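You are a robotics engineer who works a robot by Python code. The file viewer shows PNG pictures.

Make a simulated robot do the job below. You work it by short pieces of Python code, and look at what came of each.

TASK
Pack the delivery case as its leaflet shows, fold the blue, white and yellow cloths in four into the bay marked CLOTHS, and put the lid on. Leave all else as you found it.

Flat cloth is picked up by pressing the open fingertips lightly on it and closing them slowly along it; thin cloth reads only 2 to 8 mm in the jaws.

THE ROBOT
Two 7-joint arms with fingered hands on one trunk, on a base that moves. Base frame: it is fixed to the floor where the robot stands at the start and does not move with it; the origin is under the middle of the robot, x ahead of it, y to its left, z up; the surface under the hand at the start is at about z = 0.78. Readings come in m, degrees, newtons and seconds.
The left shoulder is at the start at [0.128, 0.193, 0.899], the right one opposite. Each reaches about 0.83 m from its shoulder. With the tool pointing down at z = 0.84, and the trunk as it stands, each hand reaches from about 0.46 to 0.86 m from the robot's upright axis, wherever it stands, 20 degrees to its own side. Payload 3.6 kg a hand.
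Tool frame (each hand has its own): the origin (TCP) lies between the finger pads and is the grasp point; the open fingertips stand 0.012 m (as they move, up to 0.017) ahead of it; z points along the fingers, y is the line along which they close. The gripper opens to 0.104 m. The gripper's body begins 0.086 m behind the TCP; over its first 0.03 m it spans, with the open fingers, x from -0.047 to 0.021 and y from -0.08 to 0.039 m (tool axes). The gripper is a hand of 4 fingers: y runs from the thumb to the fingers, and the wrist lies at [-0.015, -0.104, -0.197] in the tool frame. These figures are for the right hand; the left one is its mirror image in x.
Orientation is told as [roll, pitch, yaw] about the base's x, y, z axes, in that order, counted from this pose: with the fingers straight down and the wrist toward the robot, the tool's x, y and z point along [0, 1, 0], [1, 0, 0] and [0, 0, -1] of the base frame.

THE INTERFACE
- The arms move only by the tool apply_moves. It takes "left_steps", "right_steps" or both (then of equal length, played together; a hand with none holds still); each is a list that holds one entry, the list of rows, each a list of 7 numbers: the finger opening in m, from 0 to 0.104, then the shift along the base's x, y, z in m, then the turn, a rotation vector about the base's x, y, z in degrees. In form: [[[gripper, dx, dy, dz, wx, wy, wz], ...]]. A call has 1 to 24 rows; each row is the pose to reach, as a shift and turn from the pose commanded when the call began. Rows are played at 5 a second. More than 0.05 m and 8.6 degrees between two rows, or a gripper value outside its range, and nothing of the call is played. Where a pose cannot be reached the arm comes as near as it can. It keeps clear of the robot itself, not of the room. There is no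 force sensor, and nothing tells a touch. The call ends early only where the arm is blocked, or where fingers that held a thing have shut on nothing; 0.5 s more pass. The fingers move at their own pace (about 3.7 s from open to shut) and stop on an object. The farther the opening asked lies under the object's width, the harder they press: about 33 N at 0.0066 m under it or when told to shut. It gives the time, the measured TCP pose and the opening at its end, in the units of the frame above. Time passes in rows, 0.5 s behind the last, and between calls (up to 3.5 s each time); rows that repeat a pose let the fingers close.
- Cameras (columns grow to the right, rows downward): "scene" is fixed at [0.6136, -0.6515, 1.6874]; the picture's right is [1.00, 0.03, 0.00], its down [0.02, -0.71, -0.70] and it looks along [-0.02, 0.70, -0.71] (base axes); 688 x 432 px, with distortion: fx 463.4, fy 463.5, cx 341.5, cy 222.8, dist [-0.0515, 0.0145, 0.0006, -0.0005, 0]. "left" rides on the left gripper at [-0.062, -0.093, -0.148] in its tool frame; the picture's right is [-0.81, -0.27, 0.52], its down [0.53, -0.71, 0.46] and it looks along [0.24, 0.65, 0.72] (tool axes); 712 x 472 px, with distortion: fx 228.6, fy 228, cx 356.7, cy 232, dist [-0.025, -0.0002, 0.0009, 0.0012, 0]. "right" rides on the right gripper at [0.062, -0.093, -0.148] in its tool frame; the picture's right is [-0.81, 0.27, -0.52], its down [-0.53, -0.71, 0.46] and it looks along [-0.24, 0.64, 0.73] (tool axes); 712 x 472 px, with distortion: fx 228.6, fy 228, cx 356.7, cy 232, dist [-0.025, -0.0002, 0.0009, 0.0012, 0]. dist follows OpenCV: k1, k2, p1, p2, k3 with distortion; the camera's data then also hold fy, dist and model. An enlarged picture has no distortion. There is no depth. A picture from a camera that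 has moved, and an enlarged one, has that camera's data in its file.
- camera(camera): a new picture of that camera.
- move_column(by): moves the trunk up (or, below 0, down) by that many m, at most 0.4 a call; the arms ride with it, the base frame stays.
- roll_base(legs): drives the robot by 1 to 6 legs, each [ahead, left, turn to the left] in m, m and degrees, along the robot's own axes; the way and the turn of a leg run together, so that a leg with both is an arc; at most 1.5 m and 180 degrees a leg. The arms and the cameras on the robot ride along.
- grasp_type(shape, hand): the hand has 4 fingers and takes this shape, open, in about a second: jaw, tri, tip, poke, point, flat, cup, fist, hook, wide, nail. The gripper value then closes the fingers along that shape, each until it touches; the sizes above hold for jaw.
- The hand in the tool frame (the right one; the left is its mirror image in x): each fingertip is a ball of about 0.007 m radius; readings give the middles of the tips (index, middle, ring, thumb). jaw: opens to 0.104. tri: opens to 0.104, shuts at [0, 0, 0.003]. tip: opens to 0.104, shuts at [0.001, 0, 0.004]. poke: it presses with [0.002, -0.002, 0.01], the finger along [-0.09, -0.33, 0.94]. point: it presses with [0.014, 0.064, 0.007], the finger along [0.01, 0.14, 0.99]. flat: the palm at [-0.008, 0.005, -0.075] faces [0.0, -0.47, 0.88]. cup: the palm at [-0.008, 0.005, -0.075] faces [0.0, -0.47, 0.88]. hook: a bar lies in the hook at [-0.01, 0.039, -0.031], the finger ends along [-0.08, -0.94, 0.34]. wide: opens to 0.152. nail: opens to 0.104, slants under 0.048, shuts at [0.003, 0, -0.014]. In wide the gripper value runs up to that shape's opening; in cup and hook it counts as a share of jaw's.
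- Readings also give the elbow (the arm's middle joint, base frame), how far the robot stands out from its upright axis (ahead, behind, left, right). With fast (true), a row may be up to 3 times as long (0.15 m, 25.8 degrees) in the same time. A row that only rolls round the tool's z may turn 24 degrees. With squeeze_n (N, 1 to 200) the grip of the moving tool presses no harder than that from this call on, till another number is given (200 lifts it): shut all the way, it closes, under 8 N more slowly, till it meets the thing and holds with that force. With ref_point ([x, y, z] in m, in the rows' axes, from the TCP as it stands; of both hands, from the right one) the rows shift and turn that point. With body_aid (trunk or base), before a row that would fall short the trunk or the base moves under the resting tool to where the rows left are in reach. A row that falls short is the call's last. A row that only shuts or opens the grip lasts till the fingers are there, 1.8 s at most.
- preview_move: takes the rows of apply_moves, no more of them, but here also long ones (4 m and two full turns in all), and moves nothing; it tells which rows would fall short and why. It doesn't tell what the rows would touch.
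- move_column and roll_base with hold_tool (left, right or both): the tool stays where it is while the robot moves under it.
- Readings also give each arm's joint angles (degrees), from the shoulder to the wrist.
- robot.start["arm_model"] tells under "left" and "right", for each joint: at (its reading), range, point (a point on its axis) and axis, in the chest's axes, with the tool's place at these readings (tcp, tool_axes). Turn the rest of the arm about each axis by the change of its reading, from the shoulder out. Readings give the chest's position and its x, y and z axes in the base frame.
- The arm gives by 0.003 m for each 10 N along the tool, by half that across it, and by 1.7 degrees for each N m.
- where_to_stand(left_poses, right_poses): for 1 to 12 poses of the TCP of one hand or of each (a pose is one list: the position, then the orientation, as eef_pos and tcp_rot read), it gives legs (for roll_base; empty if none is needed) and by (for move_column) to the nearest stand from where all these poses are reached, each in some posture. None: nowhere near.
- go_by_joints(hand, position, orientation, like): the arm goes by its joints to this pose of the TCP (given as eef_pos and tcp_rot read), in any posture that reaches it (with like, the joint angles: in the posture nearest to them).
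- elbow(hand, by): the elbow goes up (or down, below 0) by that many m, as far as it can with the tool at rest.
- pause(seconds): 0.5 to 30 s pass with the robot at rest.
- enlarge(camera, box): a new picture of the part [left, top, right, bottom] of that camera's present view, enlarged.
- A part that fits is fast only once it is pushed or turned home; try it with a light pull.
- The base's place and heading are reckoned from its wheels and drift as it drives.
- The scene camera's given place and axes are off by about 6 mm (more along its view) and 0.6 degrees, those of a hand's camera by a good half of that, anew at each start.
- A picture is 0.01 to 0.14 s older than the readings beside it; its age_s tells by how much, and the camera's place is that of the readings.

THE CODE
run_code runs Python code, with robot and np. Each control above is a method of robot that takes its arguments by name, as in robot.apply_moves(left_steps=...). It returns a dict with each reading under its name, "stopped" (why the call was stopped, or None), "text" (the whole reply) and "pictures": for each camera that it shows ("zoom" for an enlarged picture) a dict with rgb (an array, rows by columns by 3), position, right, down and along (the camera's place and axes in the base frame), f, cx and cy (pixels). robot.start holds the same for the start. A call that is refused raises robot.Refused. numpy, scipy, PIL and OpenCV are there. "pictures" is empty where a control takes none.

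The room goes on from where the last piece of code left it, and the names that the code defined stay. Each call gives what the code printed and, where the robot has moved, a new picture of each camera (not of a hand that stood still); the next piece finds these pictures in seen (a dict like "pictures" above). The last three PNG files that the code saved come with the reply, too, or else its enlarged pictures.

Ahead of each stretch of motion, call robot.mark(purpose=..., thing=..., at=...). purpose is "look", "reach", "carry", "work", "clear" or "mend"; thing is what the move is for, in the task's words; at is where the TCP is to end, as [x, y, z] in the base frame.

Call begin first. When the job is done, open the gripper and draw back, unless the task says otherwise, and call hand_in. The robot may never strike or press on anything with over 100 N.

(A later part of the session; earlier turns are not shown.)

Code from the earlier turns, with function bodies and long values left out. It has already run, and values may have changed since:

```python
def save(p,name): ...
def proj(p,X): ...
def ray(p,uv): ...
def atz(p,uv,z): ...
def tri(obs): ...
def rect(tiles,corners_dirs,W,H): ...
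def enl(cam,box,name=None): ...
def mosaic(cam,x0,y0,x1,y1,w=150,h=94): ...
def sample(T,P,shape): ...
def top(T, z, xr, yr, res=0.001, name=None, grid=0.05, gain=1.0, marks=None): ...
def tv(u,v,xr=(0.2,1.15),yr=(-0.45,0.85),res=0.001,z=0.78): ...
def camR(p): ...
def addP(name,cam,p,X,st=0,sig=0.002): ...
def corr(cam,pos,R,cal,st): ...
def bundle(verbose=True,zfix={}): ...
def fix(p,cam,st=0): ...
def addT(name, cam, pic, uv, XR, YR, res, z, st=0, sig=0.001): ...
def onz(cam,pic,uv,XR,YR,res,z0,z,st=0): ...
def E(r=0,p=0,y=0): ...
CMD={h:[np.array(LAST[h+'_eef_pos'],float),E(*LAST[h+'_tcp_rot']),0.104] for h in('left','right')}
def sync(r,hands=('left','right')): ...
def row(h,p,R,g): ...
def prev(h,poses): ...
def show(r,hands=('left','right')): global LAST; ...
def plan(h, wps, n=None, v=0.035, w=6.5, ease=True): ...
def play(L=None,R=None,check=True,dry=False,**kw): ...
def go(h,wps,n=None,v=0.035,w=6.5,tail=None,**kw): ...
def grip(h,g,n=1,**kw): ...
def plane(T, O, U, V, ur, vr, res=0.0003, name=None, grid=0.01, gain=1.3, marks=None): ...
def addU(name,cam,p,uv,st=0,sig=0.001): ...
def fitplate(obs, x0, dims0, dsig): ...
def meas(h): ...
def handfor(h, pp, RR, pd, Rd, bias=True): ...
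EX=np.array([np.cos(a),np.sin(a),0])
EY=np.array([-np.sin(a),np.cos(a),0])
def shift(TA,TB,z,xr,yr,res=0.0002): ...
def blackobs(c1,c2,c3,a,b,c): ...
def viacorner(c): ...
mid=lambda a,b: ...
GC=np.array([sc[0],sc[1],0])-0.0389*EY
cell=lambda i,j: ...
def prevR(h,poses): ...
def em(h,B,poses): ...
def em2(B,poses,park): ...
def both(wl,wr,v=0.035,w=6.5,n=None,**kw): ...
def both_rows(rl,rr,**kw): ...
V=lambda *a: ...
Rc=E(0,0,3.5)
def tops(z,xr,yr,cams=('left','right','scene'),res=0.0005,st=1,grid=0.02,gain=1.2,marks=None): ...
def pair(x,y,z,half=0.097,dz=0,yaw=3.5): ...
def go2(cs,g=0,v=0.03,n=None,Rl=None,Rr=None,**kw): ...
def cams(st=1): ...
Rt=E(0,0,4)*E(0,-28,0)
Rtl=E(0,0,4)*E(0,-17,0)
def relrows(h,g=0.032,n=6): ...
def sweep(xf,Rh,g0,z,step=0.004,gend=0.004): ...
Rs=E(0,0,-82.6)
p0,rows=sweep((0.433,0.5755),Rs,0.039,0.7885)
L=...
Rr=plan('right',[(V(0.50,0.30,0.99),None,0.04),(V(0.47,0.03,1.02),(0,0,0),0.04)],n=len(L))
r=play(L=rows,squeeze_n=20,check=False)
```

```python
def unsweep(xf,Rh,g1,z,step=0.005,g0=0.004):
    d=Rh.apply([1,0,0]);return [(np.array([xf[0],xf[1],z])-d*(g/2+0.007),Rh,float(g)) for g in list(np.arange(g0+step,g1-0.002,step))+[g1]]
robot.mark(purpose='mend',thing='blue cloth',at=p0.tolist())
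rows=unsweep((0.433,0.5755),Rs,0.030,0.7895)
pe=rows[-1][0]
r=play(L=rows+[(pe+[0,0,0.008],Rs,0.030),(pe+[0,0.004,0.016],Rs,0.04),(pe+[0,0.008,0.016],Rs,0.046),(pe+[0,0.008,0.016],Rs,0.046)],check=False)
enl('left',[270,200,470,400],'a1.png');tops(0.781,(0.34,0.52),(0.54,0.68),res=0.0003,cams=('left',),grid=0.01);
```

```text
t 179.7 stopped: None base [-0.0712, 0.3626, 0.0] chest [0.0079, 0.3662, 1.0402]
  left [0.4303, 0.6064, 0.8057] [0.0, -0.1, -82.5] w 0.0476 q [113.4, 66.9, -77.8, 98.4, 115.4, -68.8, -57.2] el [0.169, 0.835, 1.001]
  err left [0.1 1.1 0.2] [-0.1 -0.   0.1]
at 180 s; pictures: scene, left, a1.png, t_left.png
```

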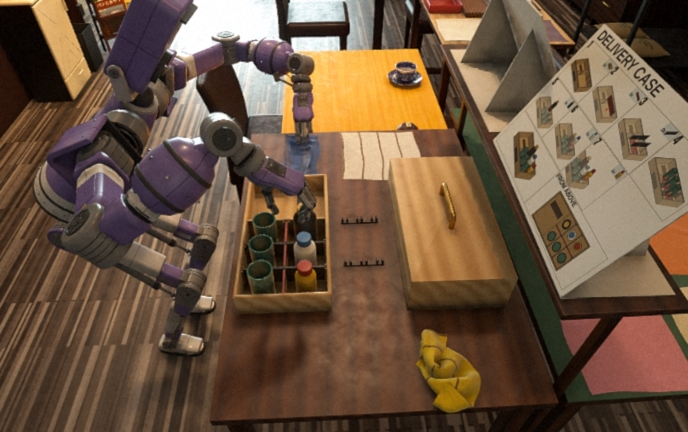

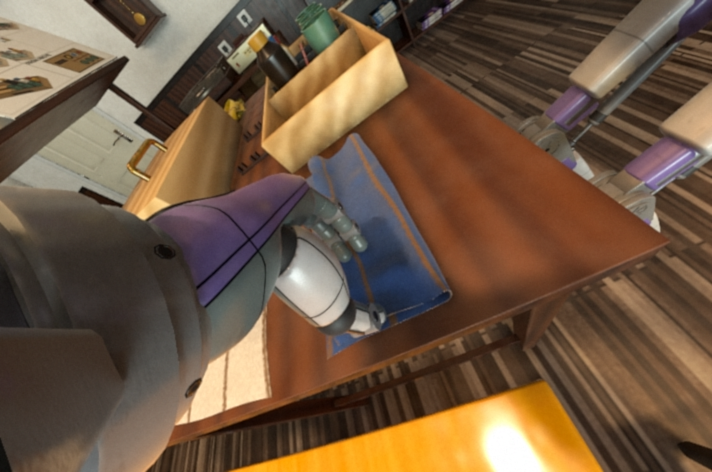

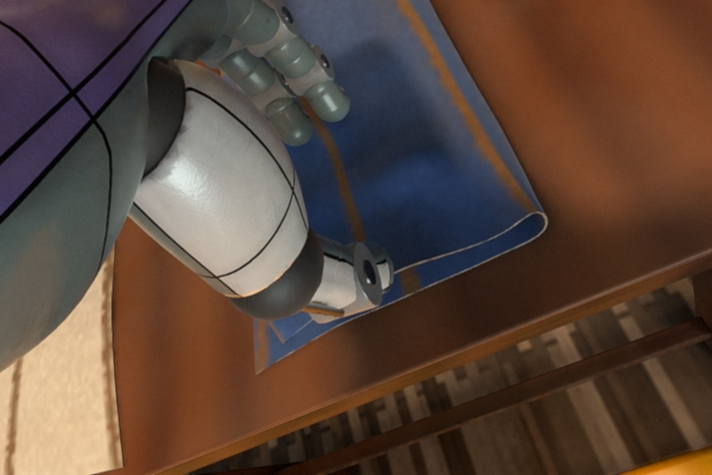

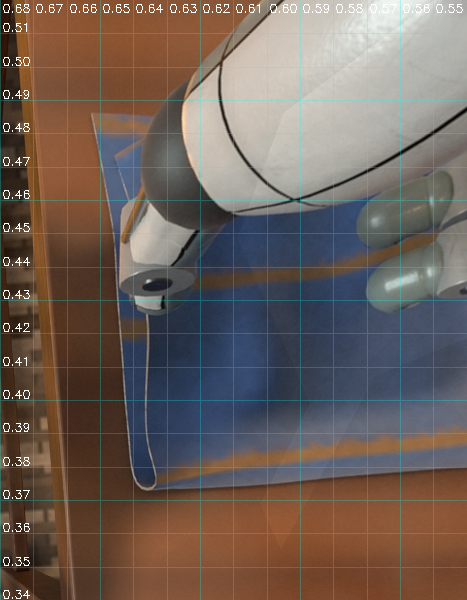

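```python
xf=(0.4332,0.5802)
p0,rows=sweep(xf,Rs,0.046,0.7882)
r=play(L=[(p0+[0,0,0.01],Rs,0.046),(p0+[0,0,0.004],Rs,0.046),(p0,Rs,0.046)]+rows,squeeze_n=20,check=False);print(r['left_fingertips'])
enl('left',[270,200,470,400],'a1.png');enl('scene',[270,115,340,175],'a3.png');
```

```text
t 183.0 stopped: None base [-0.0712, 0.3626, 0.0] chest [0.0077, 0.3661, 1.0403]
  left [0.4326, 0.5899, 0.7912] [0.0, -0.2, -82.4] w 0.0105 q [111.4, 65.0, -77.8, 99.0, 113.6, -66.3, -55.8] el [0.177, 0.83, 0.9931]
  err left [0.6 0.8 3. ] [-0.2 -0.   0.2]
[[-0.0097, 0.0105, 0.003], [0.0081, 0.0101, 0.0021], [0.0243, -0.0056, -0.0654], [-0.001, -0.005, -0.0007]]
at 183 s; pictures: scene, left, a1.png, a3.png
```

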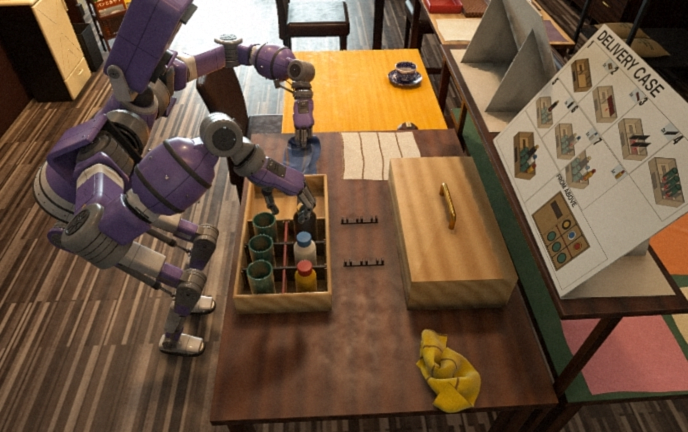

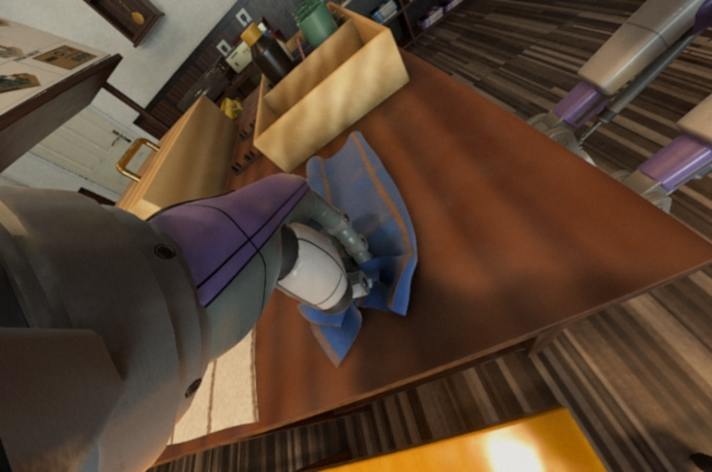

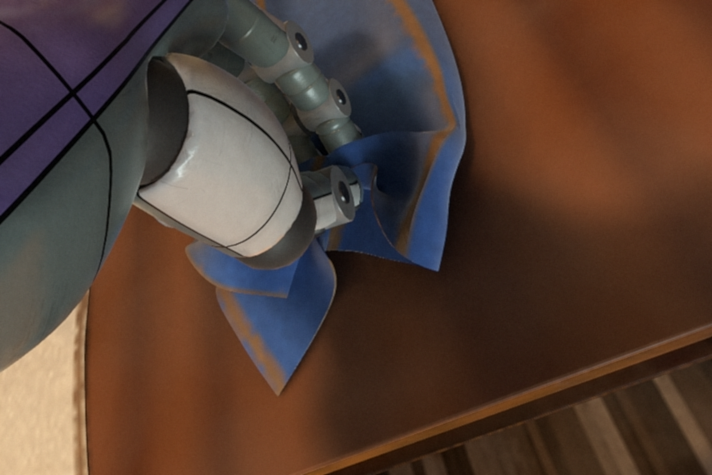

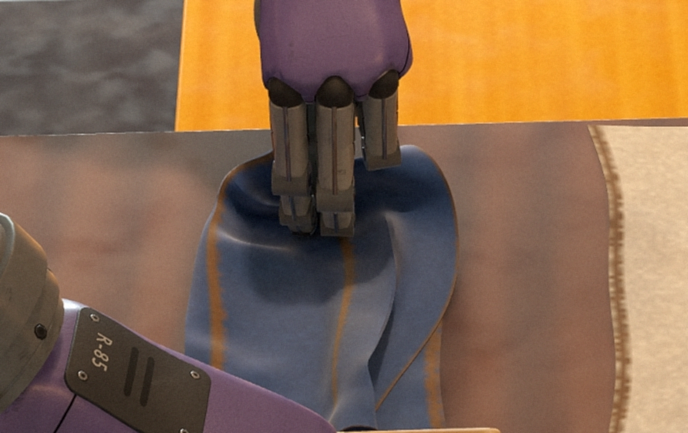

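```python
robot.mark(purpose='carry',thing='blue cloth',at=[0.45,0.47,1.01])
p=CMD['left'][0]
r=go('left',[(p+[0,-0.003,0.025],Rs,0),(V(0.44,0.55,0.90),Rs,0),(V(0.448,0.49,1.01),Rs,0)],v=0.022);print(r['left_fingertips'])
enl('scene',[250,70,370,200],'a1.png');enl('right',[0,0,240,200],'a2.png');enl('left',[270,200,470,400],'a3.png');
```

```text
t 186.4 stopped: None base [-0.0712, 0.3626, 0.0] chest [0.0075, 0.3661, 1.0417]
  left [0.4477, 0.4901, 1.0103] [0.0, -0.1, -82.5] w 0.0094 q [137.0, 46.5, -72.4, 90.9, 118.9, -83.8, -31.7] el [0.252, 0.767, 1.082]
  err left [-0.3  0.1  0.3] [-0.1 -0.   0.1]
[[-0.0097, 0.0105, 0.003], [0.0081, 0.0101, 0.0021], [0.0251, -0.0052, -0.066], [-0.0009, -0.0049, 0.0004]]
at 187 s; pictures: scene, left, a1.png, a2.png, a3.png
```

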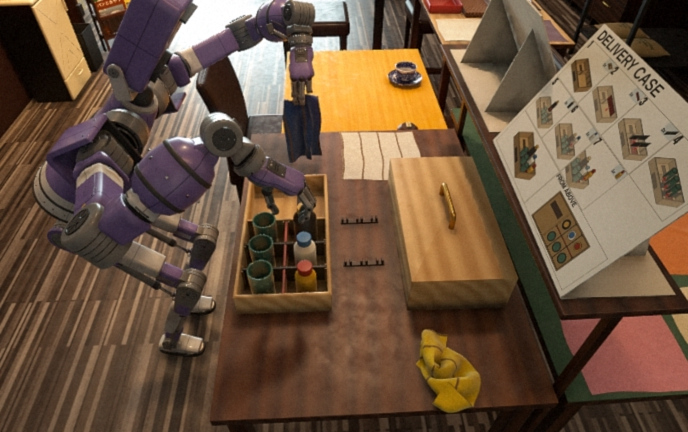

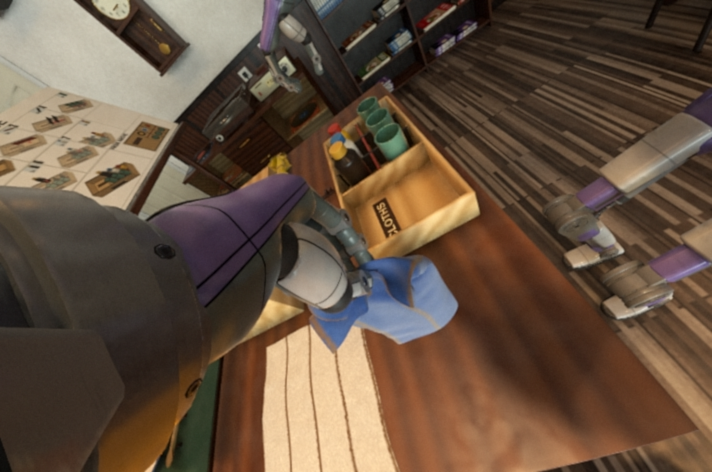

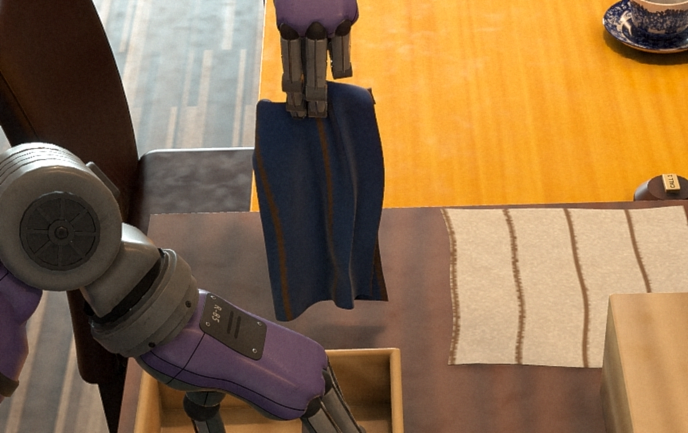

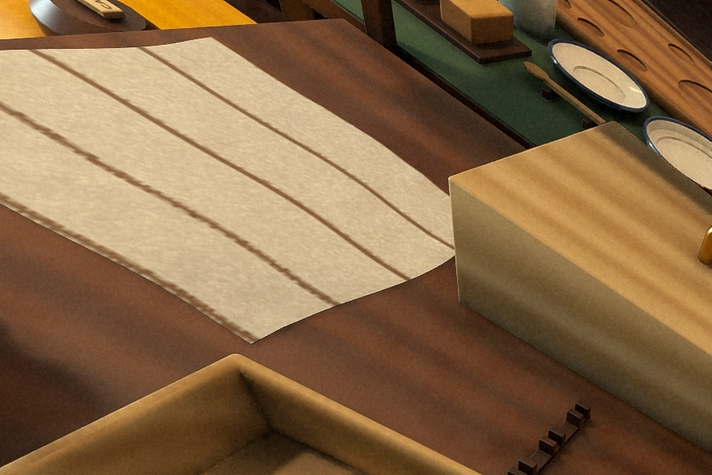

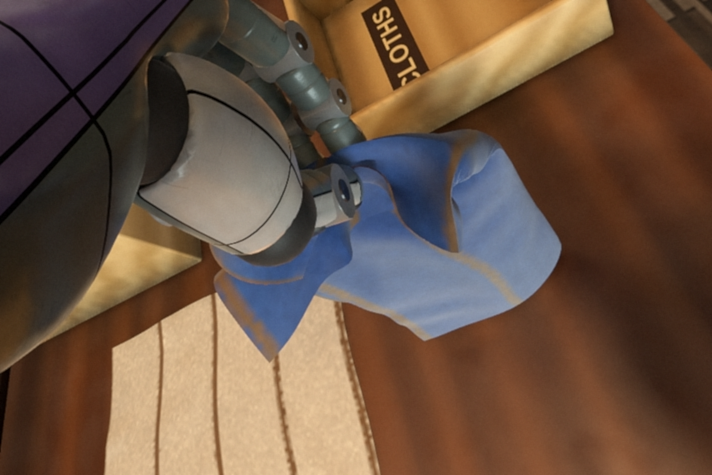

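```python
z=fix(enl('scene',[250,70,370,200]),'scene')
for uv in[(290,320),(345,307),(387,300)]:
    d=ray(z,uv)[0];print((z['position']+d*(0.488-z['position'][1])/d[1]).round(3))
BC=GC+0.204*EY+[0,0.002,0]
bay=lambda u,z,s=0:BC+u*EX+s*EY+[0,0,z]
Rb=E(0,0,4.85)
robot.mark(purpose='carry',thing='blue cloth',at=bay(0.05,0.87).tolist())
w1=[(V(0.44,0.42,1.055),E(0,0,-55),0),(bay(-0.045,1.06,0.03),E(0,0,-10),0),(bay(-0.07,1.02),Rb,0)]
r=go('left',w1,v=0.028,w=7)
enl('scene',[215,110,335,220],'a1.png');
```

```text
[0.415 0.488 0.771]
[0.469 0.488 0.788]
[0.509 0.488 0.797]
t 192.9 stopped: None base [-0.0712, 0.3626, 0.0] chest [0.008, 0.366, 1.0396]
  left [0.3573, 0.2634, 1.0197] [0.1, 0.0, 5.0] w 0.0055 q [158.1, 4.6, -82.4, 104.3, 87.1, -101.2, 103.1] el [0.288, 0.555, 1.195]
  err left [-0.7  0.7 -0.3] [0.1 0.  0.1]
at 193 s; pictures: scene, left, a1.png
```

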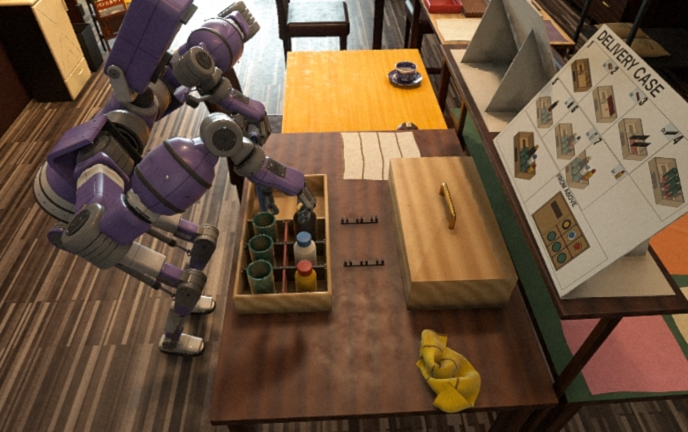

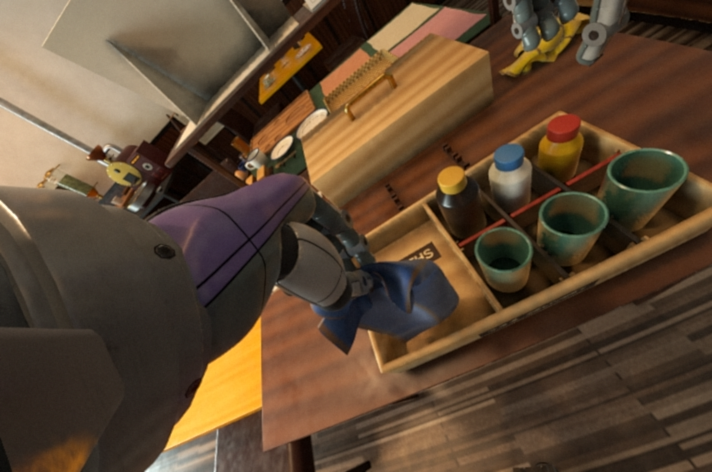

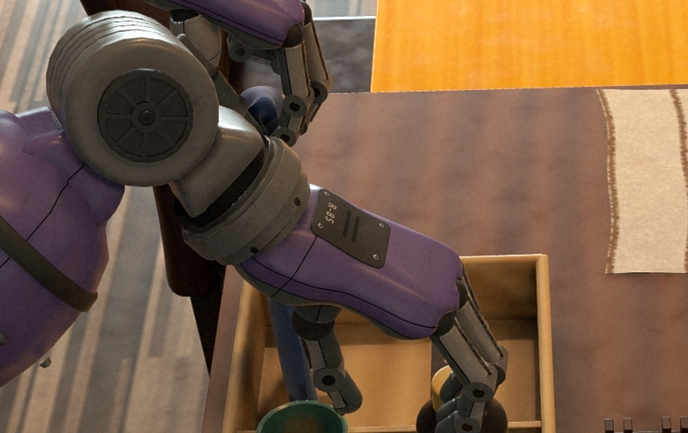

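```python
zr_=enl('right',[0,100,240,400],'a1.png');zl_=enl('left',[300,220,500,400],'a2.png')
```

```text
at 194 s; pictures: a1.png, a2.png
```

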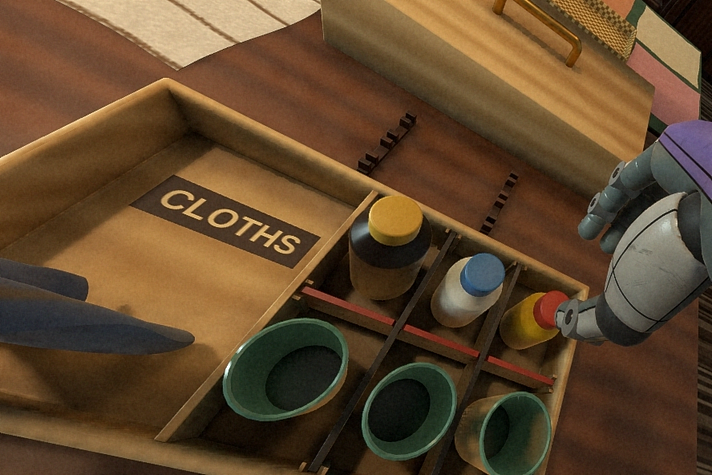

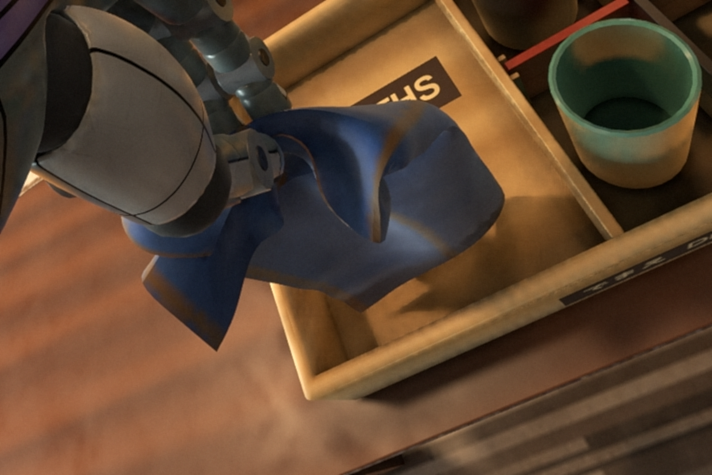

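```python
def aty(p,uv,y):
    d=ray(p,uv);return (p['position']+d*((y-p['position'][1])/d[:,1])[:,None]).round(3)
q=fix(zr_,'right',1);print(aty(q,(194,338),0.22),aty(q,(194,338),0.235),aty(q,(88,290),0.30))
robot.mark(purpose='work',thing='blue cloth',at=bay(0.055,0.87).tolist())
r=go('left',[(bay(-0.062,0.995),Rb,0),(bay(-0.02,0.972),Rb,0),(bay(0.02,0.94),Rb,0),(bay(0.048,0.90),Rb,0),(bay(0.058,0.868),Rb,0)],v=0.018)
zr_=enl('right',[0,100,240,400],'a1.png');zl_=enl('left',[270,190,500,400],'a2.png')
```

```text
[[0.382 0.22  0.795]] [[0.382 0.235 0.751]] [[0.385 0.3   0.775]]
t 197.5 stopped: None base [-0.0712, 0.3626, 0.0] chest [0.0078, 0.3662, 1.0405]
  left [0.4853, 0.2744, 0.868] [0.1, 0.0, 4.9] w 0.0055 q [141.0, 5.8, -99.8, 93.5, 66.8, -83.1, 95.4] el [0.328, 0.562, 1.103]
  err left [-0.2  0.8  0. ] [0.1 0.  0. ]
at 198 s; pictures: scene, left, a1.png, a2.png
```

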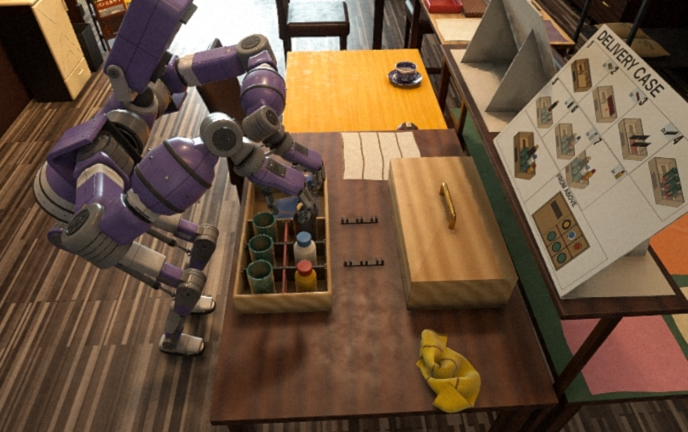

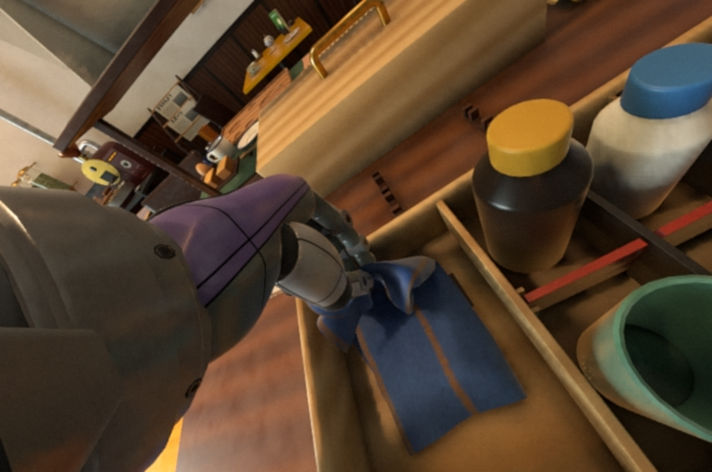

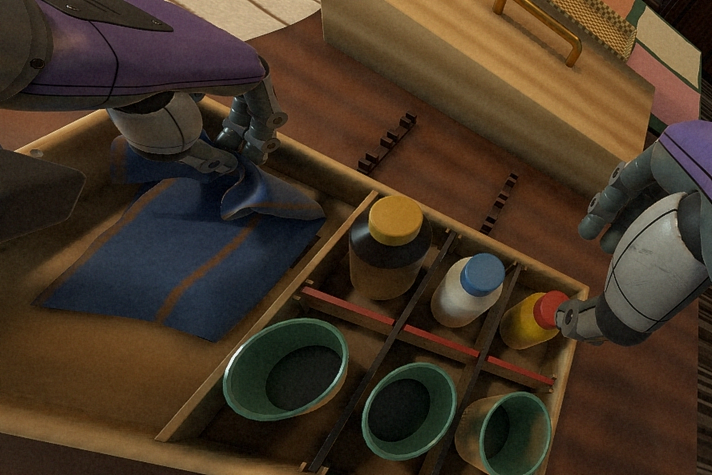

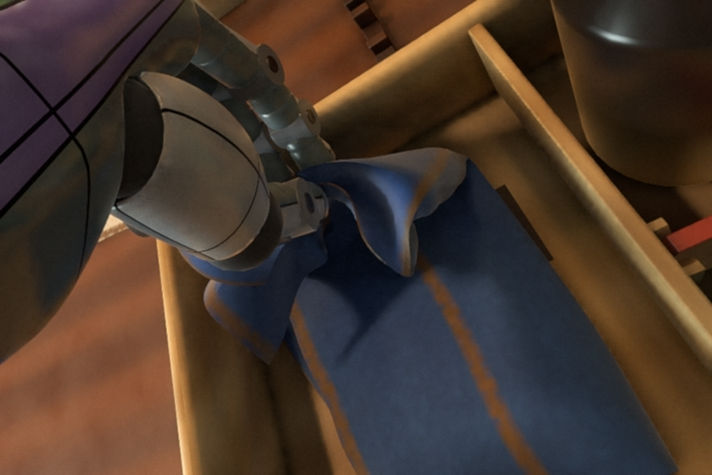

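```python
tops(0.794,(0.30,0.56),(0.16,0.38),res=0.0004,cams=('left','right'),marks=[bay(0,0),bay(-0.1,0,0.083),bay(-0.1,0,-0.083),bay(0.1,0,0.083),bay(0.1,0,-0.083)]);
```

```text
at 198 s; pictures: t_left.png, t_right.png
```

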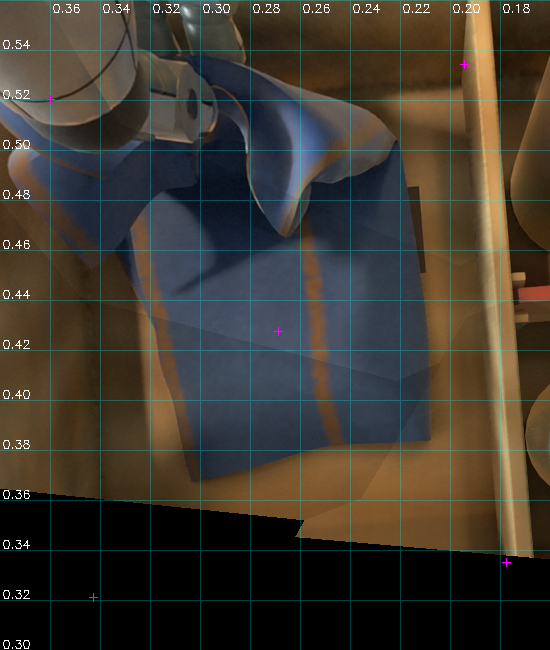

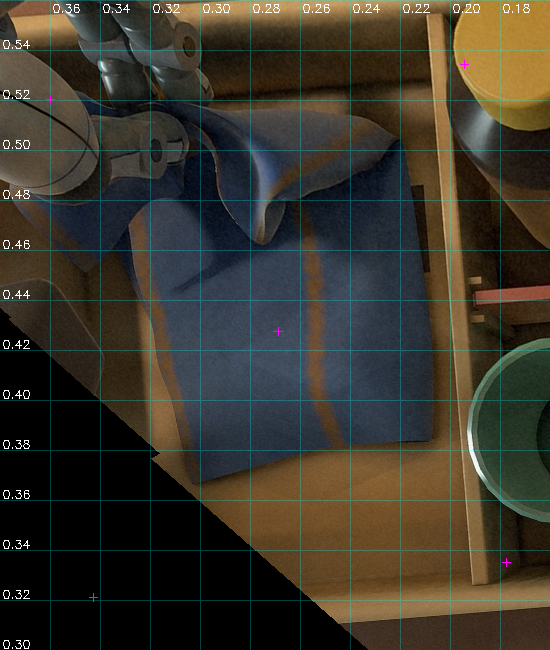

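```python
Rb2=E(0,0,8)
xf=(0.441,0.268);d=Rb2.apply([1,0,0]);pf=V(xf[0],xf[1],0.803)-d*0.009
robot.mark(purpose='work',thing='blue cloth',at=pf.tolist())
r=go('left',[(pf+[0.02,0.003,0.052],Rb2,0),(pf+[0,0,0.03],Rb2,0),(pf,Rb2,0)],v=0.015)
zr_=enl('right',[0,100,240,400],'a1.png');zl_=enl('left',[270,190,500,420],'a2.png')
```

```text
t 200.0 stopped: None base [-0.0712, 0.3626, 0.0] chest [0.0078, 0.3662, 1.0402]
  left [0.4318, 0.2672, 0.8031] [-0.1, -0.1, 7.8] w 0.0055 q [136.0, 3.1, -104.2, 102.7, 60.9, -86.7, 111.3] el [0.334, 0.548, 1.073]
  err left [-0.3  0.5  0.1] [-0.1 -0.1 -0.2]
at 200 s; pictures: scene, left, a1.png, a2.png
```

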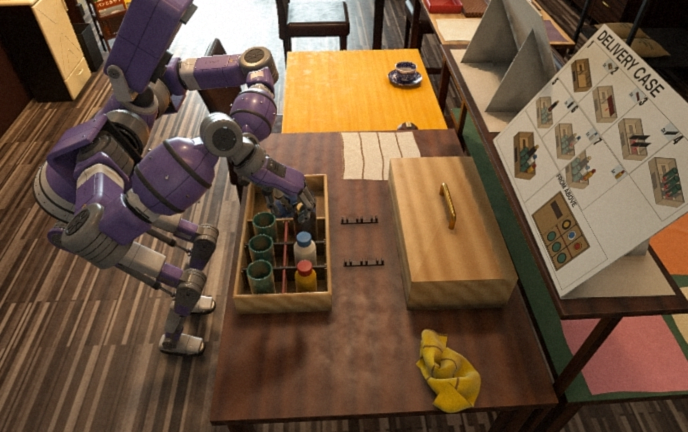

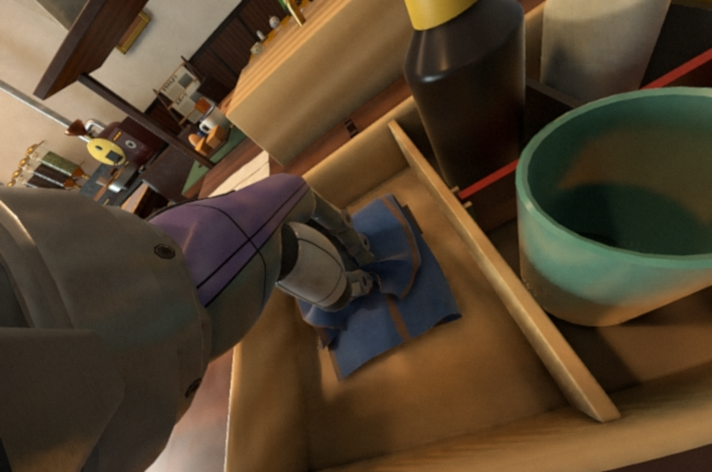

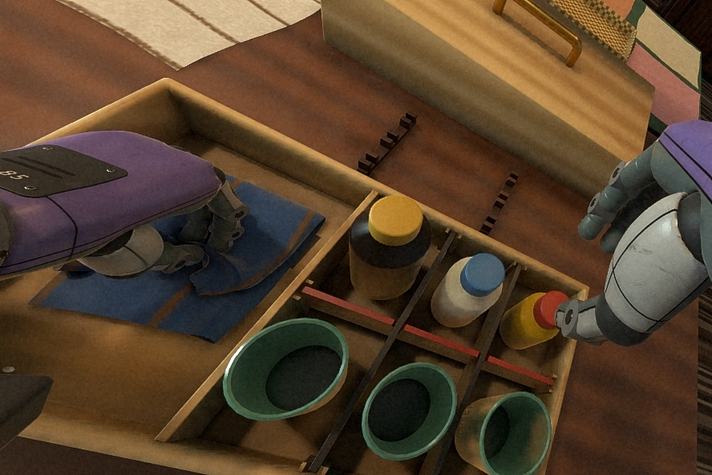

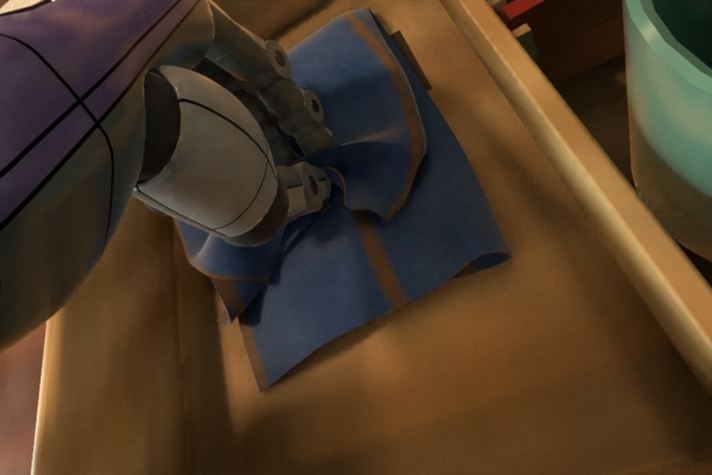

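```python
rows=unsweep(xf,Rb2,0.047,0.7985)
pe=rows[-1][0]
r=play(L=[(pf-[0,0,0.0045],Rb2,0)]+rows,check=False);print(r['left_fingertips'])
robot.mark(purpose='clear',thing='blue cloth',at=(pe+[0,0,0.09]).tolist())
r=go('left',[(pe+[0,0,0.02],Rb2,0.047),(pe+[0.03,0.04,0.12],Rb2,0.047)],v=0.03)
tops(0.797,(0.30,0.56),(0.16,0.38),res=0.0004,cams=('left','right'));enl('left',[290,220,520,420],'a2.png');
```

```text
t 202.5 stopped: None base [-0.0712, 0.3626, 0.0] chest [0.0079, 0.3663, 1.04]
  left [0.4118, 0.2642, 0.8007] [-0.1, -0.5, 8.0] w 0.0437 q [136.4, 2.0, -104.5, 106.0, 60.9, -88.5, 115.4] el [0.333, 0.542, 1.075]
  err left [1.  0.4 2.2] [-0.  -0.5 -0. ]
[[-0.009, 0.0316, 0.0038], [0.0089, 0.0295, 0.0026], [0.0249, -0.0072, -0.0568], [-0.0008, -0.0212, 0.0022]]
t 204.0 stopped: stopped in row 5 (left hand): the held thing left the tool; the commanded pose is now the measured one base [-0.0712, 0.3626, 0.0] chest [0.0077, 0.3661, 1.0404]
  left [0.42, 0.2775, 0.8684] [-0.1, 0.0, 7.9] w 0.0452 q [143.1, 6.0, -98.7, 106.5, 68.8, -90.3, 109.1] el [0.325, 0.563, 1.114]
clock: 204.0
left_eef_pos: [0.42, 0.2775, 0.8684]
left_tcp_rot: [-0.1, 0.0, 7.9]
left_width: 0.0452
left_shape: tri
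left_fingertips: [[-0.0093, 0.0294, 0.004], [0.0092, 0.0304, 0.0045], [0.0252, -0.0076, -0.0548], [0.0008, -0.0312, 0.0039]]
left_joint angles: [143.1, 6.0, -98.7, 106.5, 68.8, -90.3, 109.1]
left_elbow: [0.325, 0.563, 1.114]
right_eef_pos: [0.4704, 0.0307, 1.0201]
right_tcp_rot: [-0.1, 0.1, 0.1]
right_width: 0.0398
right_shape: jaw
right_fingertips: [[0.006, 0.0265, 0.0038], [-0.0112, 0.0268, 0.004], [-0.0275, 0.0277, 0.0002], [-0.0002, -0.0278, 0.0029]]
right_joint angles: [150.7, 70.7, -84.2, 102.4, -95.4, 85.0, -148.3]
right_elbow: [0.143, -0.111, 1.085]
left joints allow a turn about the tool's z of: [200.0, -100.0]
trunk travel left (down, up): [-0.256, 0.28]
robot x, y, heading: [-0.0712, 0.3626, 0.0]
stands out: [0.6, 0.29, 0.26, 0.54]
chest position: [0.0077, 0.3661, 1.0404]
chest axes: [[0.8045, 0.0017, -0.5939], [-0.0021, 1.0, 0.0001], [0.5939, 0.0012, 0.8045]]
stopped in row 5 (left hand): the held thing left the tool; the commanded pose is now the measured one
Traceback (most recent call last):
  File "code85", line 6, in <module>
    r=go('left',[(pe+[0,0,0.02],Rb2,0.047),(pe+[0.03,0.04,0.12],Rb2,0.047)],v=0.03)
  File "code11", line 45, in go
    return play(**{h[0].upper():x},**kw)
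  File "code11", line 38, in play
    show(r,list(tr));print(r['text']);sync(r,list(tr));raise RuntimeError('stopped')
                                                       ^^^^^^^^^^^^^^^^^^^^^^^^^^^^^
RuntimeError: stopped
at 204 s; pictures: scene, left
```

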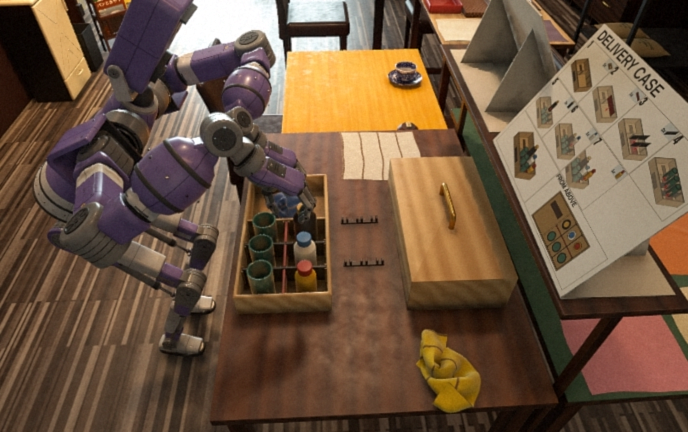

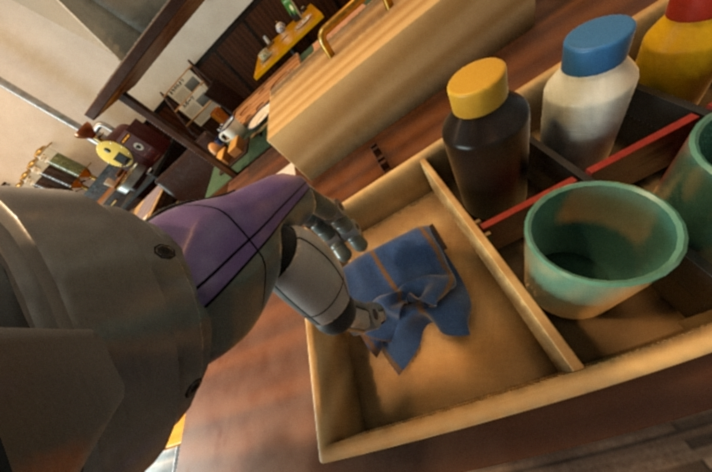

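```python
tops(0.797,(0.32,0.54),(0.17,0.37),res=0.0003,cams=('left','right'));enl('left',[320,215,500,385],'a2.png');
```

```text
at 204 s; pictures: t_left.png, t_right.png, a2.png
```

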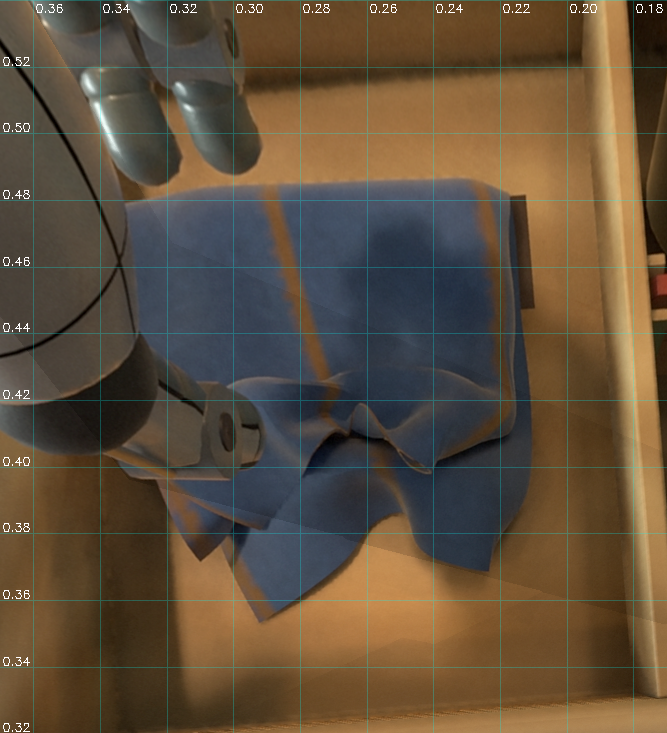

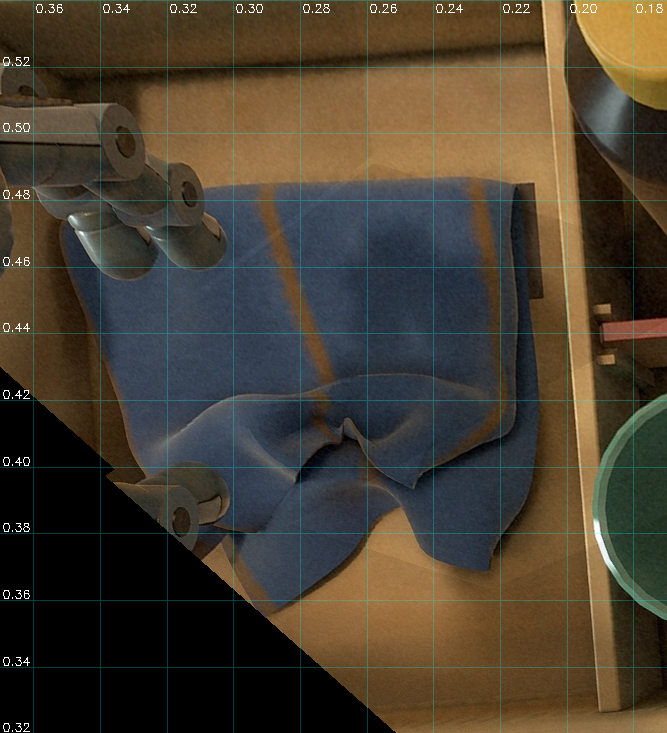

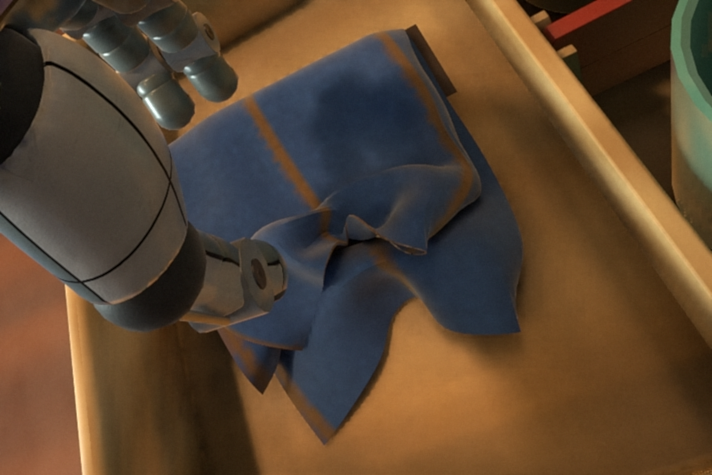

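```python
Rq=E(0,0,-82)
a0=V(0.408,0.268,0.7998);a1=V(0.386,0.265,0.7998)
robot.mark(purpose='mend',thing='blue cloth',at=a1.tolist())
L=plan('left',[(a0+[0,0.003,0.045],Rq,0.03)],w=7.5)+[(a0+[0,0,z],Rq,0.03) for z in(0.03,0.017,0.007,0.0)]
L+=[(a0+(a1-a0)*s,Rq,0.03+0.05*s) for s in np.linspace(0.1,1,10)]
r=play(L=L);print(r['left_fingertips'])
enl('left',[290,190,520,420],'a2.png');enl('right',[0,160,160,330],'a1.png');
```

```text
t 210.9 stopped: None base [-0.0712, 0.3626, 0.0] chest [0.0077, 0.3663, 1.0407]
  left [0.3874, 0.2645, 0.8017] [0.4, -0.5, -81.6] w 0.0823 q [129.2, 22.3, -98.8, 105.8, 88.5, -44.4, 2.3] el [0.323, 0.651, 1.039]
  err left [ 1.4 -0.5  1.9] [-0.4 -0.5  0.4]
[[-0.0094, 0.0502, 0.0037], [0.0097, 0.0517, 0.0037], [0.0252, -0.0076, -0.0548], [0.0001, -0.0479, 0.0038]]
at 211 s; pictures: scene, left, a2.png, a1.png
```

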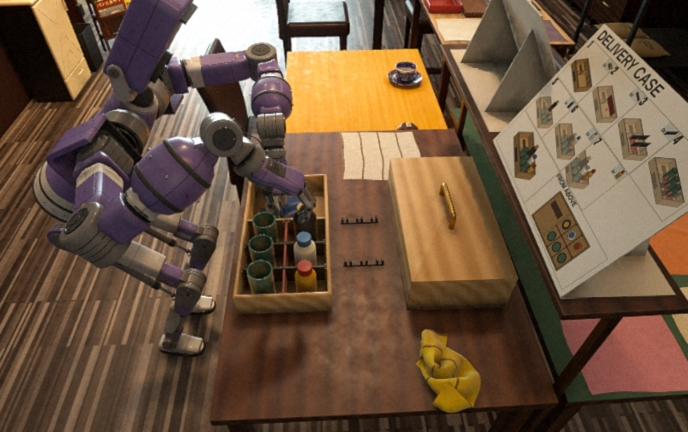

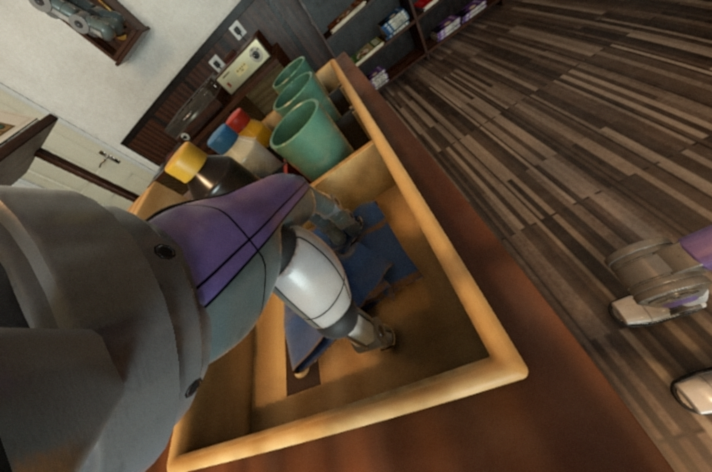

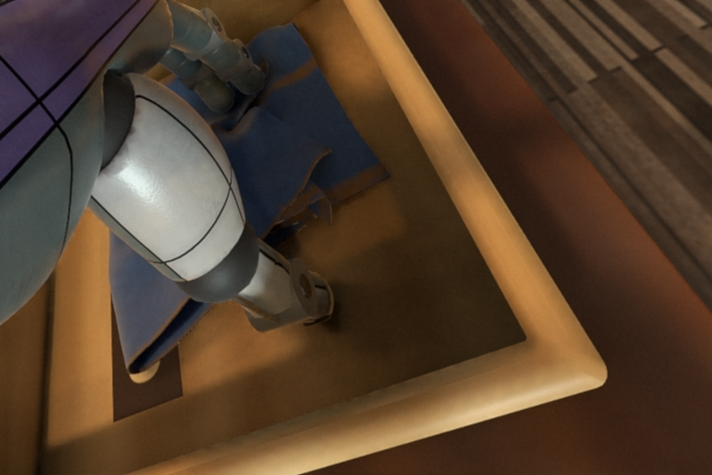

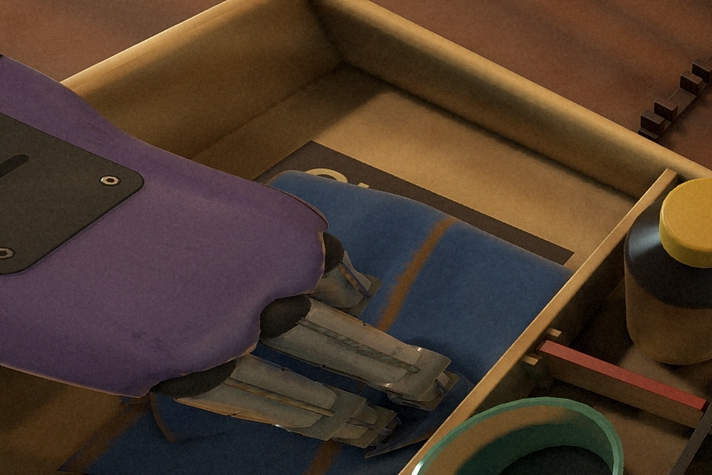

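```python
robot.mark(purpose='clear',thing='blue cloth',at=[0.46,0.36,0.92])
r=go('left',[(a1+[0,0,0.025],Rq,0.08),(a1+[0.02,0.03,0.09],E(0,0,-55),0.08),(V(0.45,0.35,0.92),E(0,0,-15),0.08)],v=0.03,w=7.5)
tops(0.797,(0.32,0.54),(0.15,0.37),res=0.0003,cams=('left','right'));enl('left',[380,170,600,380],'a2.png');
```

```text
t 214.3 stopped: None base [-0.0712, 0.3626, 0.0] chest [0.0078, 0.3663, 1.0407]
  left [0.4502, 0.3501, 0.9197] [-0.1, 0.1, -15.2] w 0.0788 q [150.5, 26.6, -100.1, 113.0, 74.2, -71.0, 76.4] el [0.292, 0.674, 1.143]
  err left [ 0.2  0.1 -0.3] [-0.1  0.1 -0.2]
at 214 s; pictures: scene, left, t_left.png, t_right.png, a2.png
```

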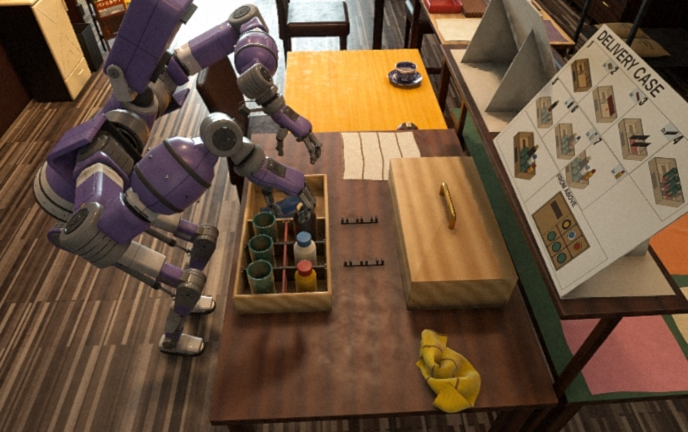

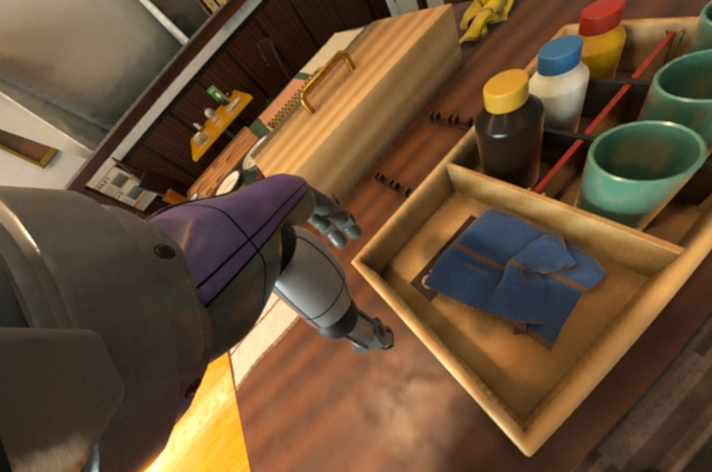

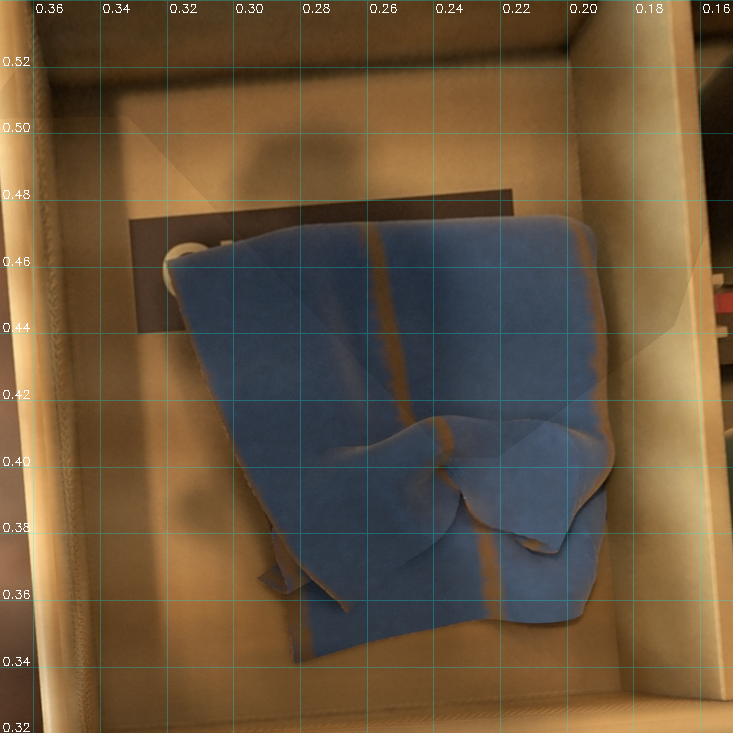

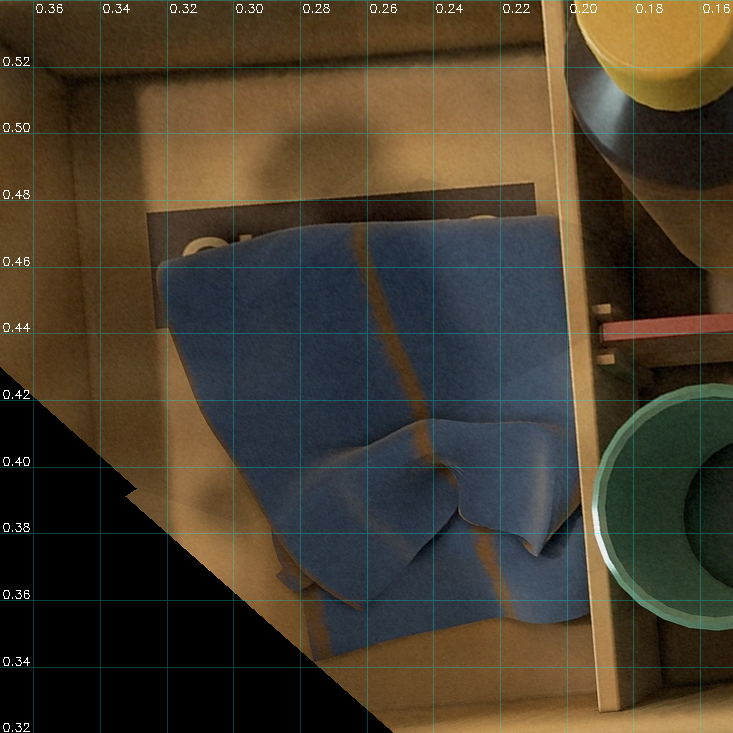

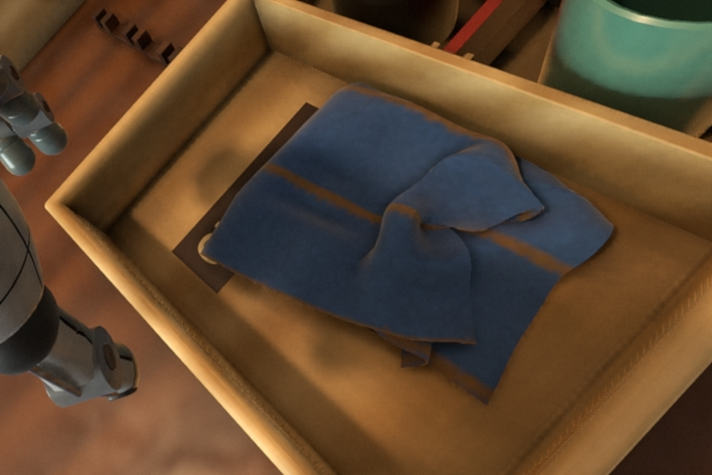

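```python
pl,rl=sweep((0.622,0.646),Rc,0.041,0.7885);pr,rr=sweep((0.6335,0.447),Rc,0.041,0.7878)
robot.mark(purpose='reach',thing='white cloth',at=pl.tolist())
r=both([(V(0.53,0.54,0.92),Rc,0.041),(pl+[-0.005,-0.005,0.05],Rc,0.041),(pl+[0,0,0.016],Rc,0.041)],[(V(0.53,0.22,1.01),Rc,0.041),(pr+[-0.005,-0.02,0.10],Rc,0.041),(pr+[0,0,0.016],Rc,0.041)],v=0.035)
tops(0.78,(0.50,0.86),(0.38,0.72),res=0.0005,cams=('left','right'),marks=[pl-0.0275*Rc.apply([1,0,0]),pr-0.0275*Rc.apply([1,0,0])]);
```

```text
t 218.7 stopped: None base [-0.0712, 0.3626, 0.0] chest [0.0077, 0.3662, 1.041]
  left [0.5952, 0.6443, 0.8043] [0.0, -0.1, 3.5] w 0.0398 q [135.5, 51.4, -108.8, 86.8, 68.5, -51.2, 49.6] el [0.238, 0.786, 1.054]
  right [0.606, 0.4463, 0.8036] [0.1, 0.2, 3.6] w 0.0398 q [127.1, 2.5, -97.1, 63.2, -119.5, 65.8, -114.0] el [0.337, 0.189, 1.029]
  err left [ 0.6 -0.  -0.2] [ 0.  -0.1 -0. ]
  err right [-0.1  1.  -0.2] [0.1 0.2 0.1]
at 219 s; pictures: scene, right, left, t_left.png, t_right.png
```

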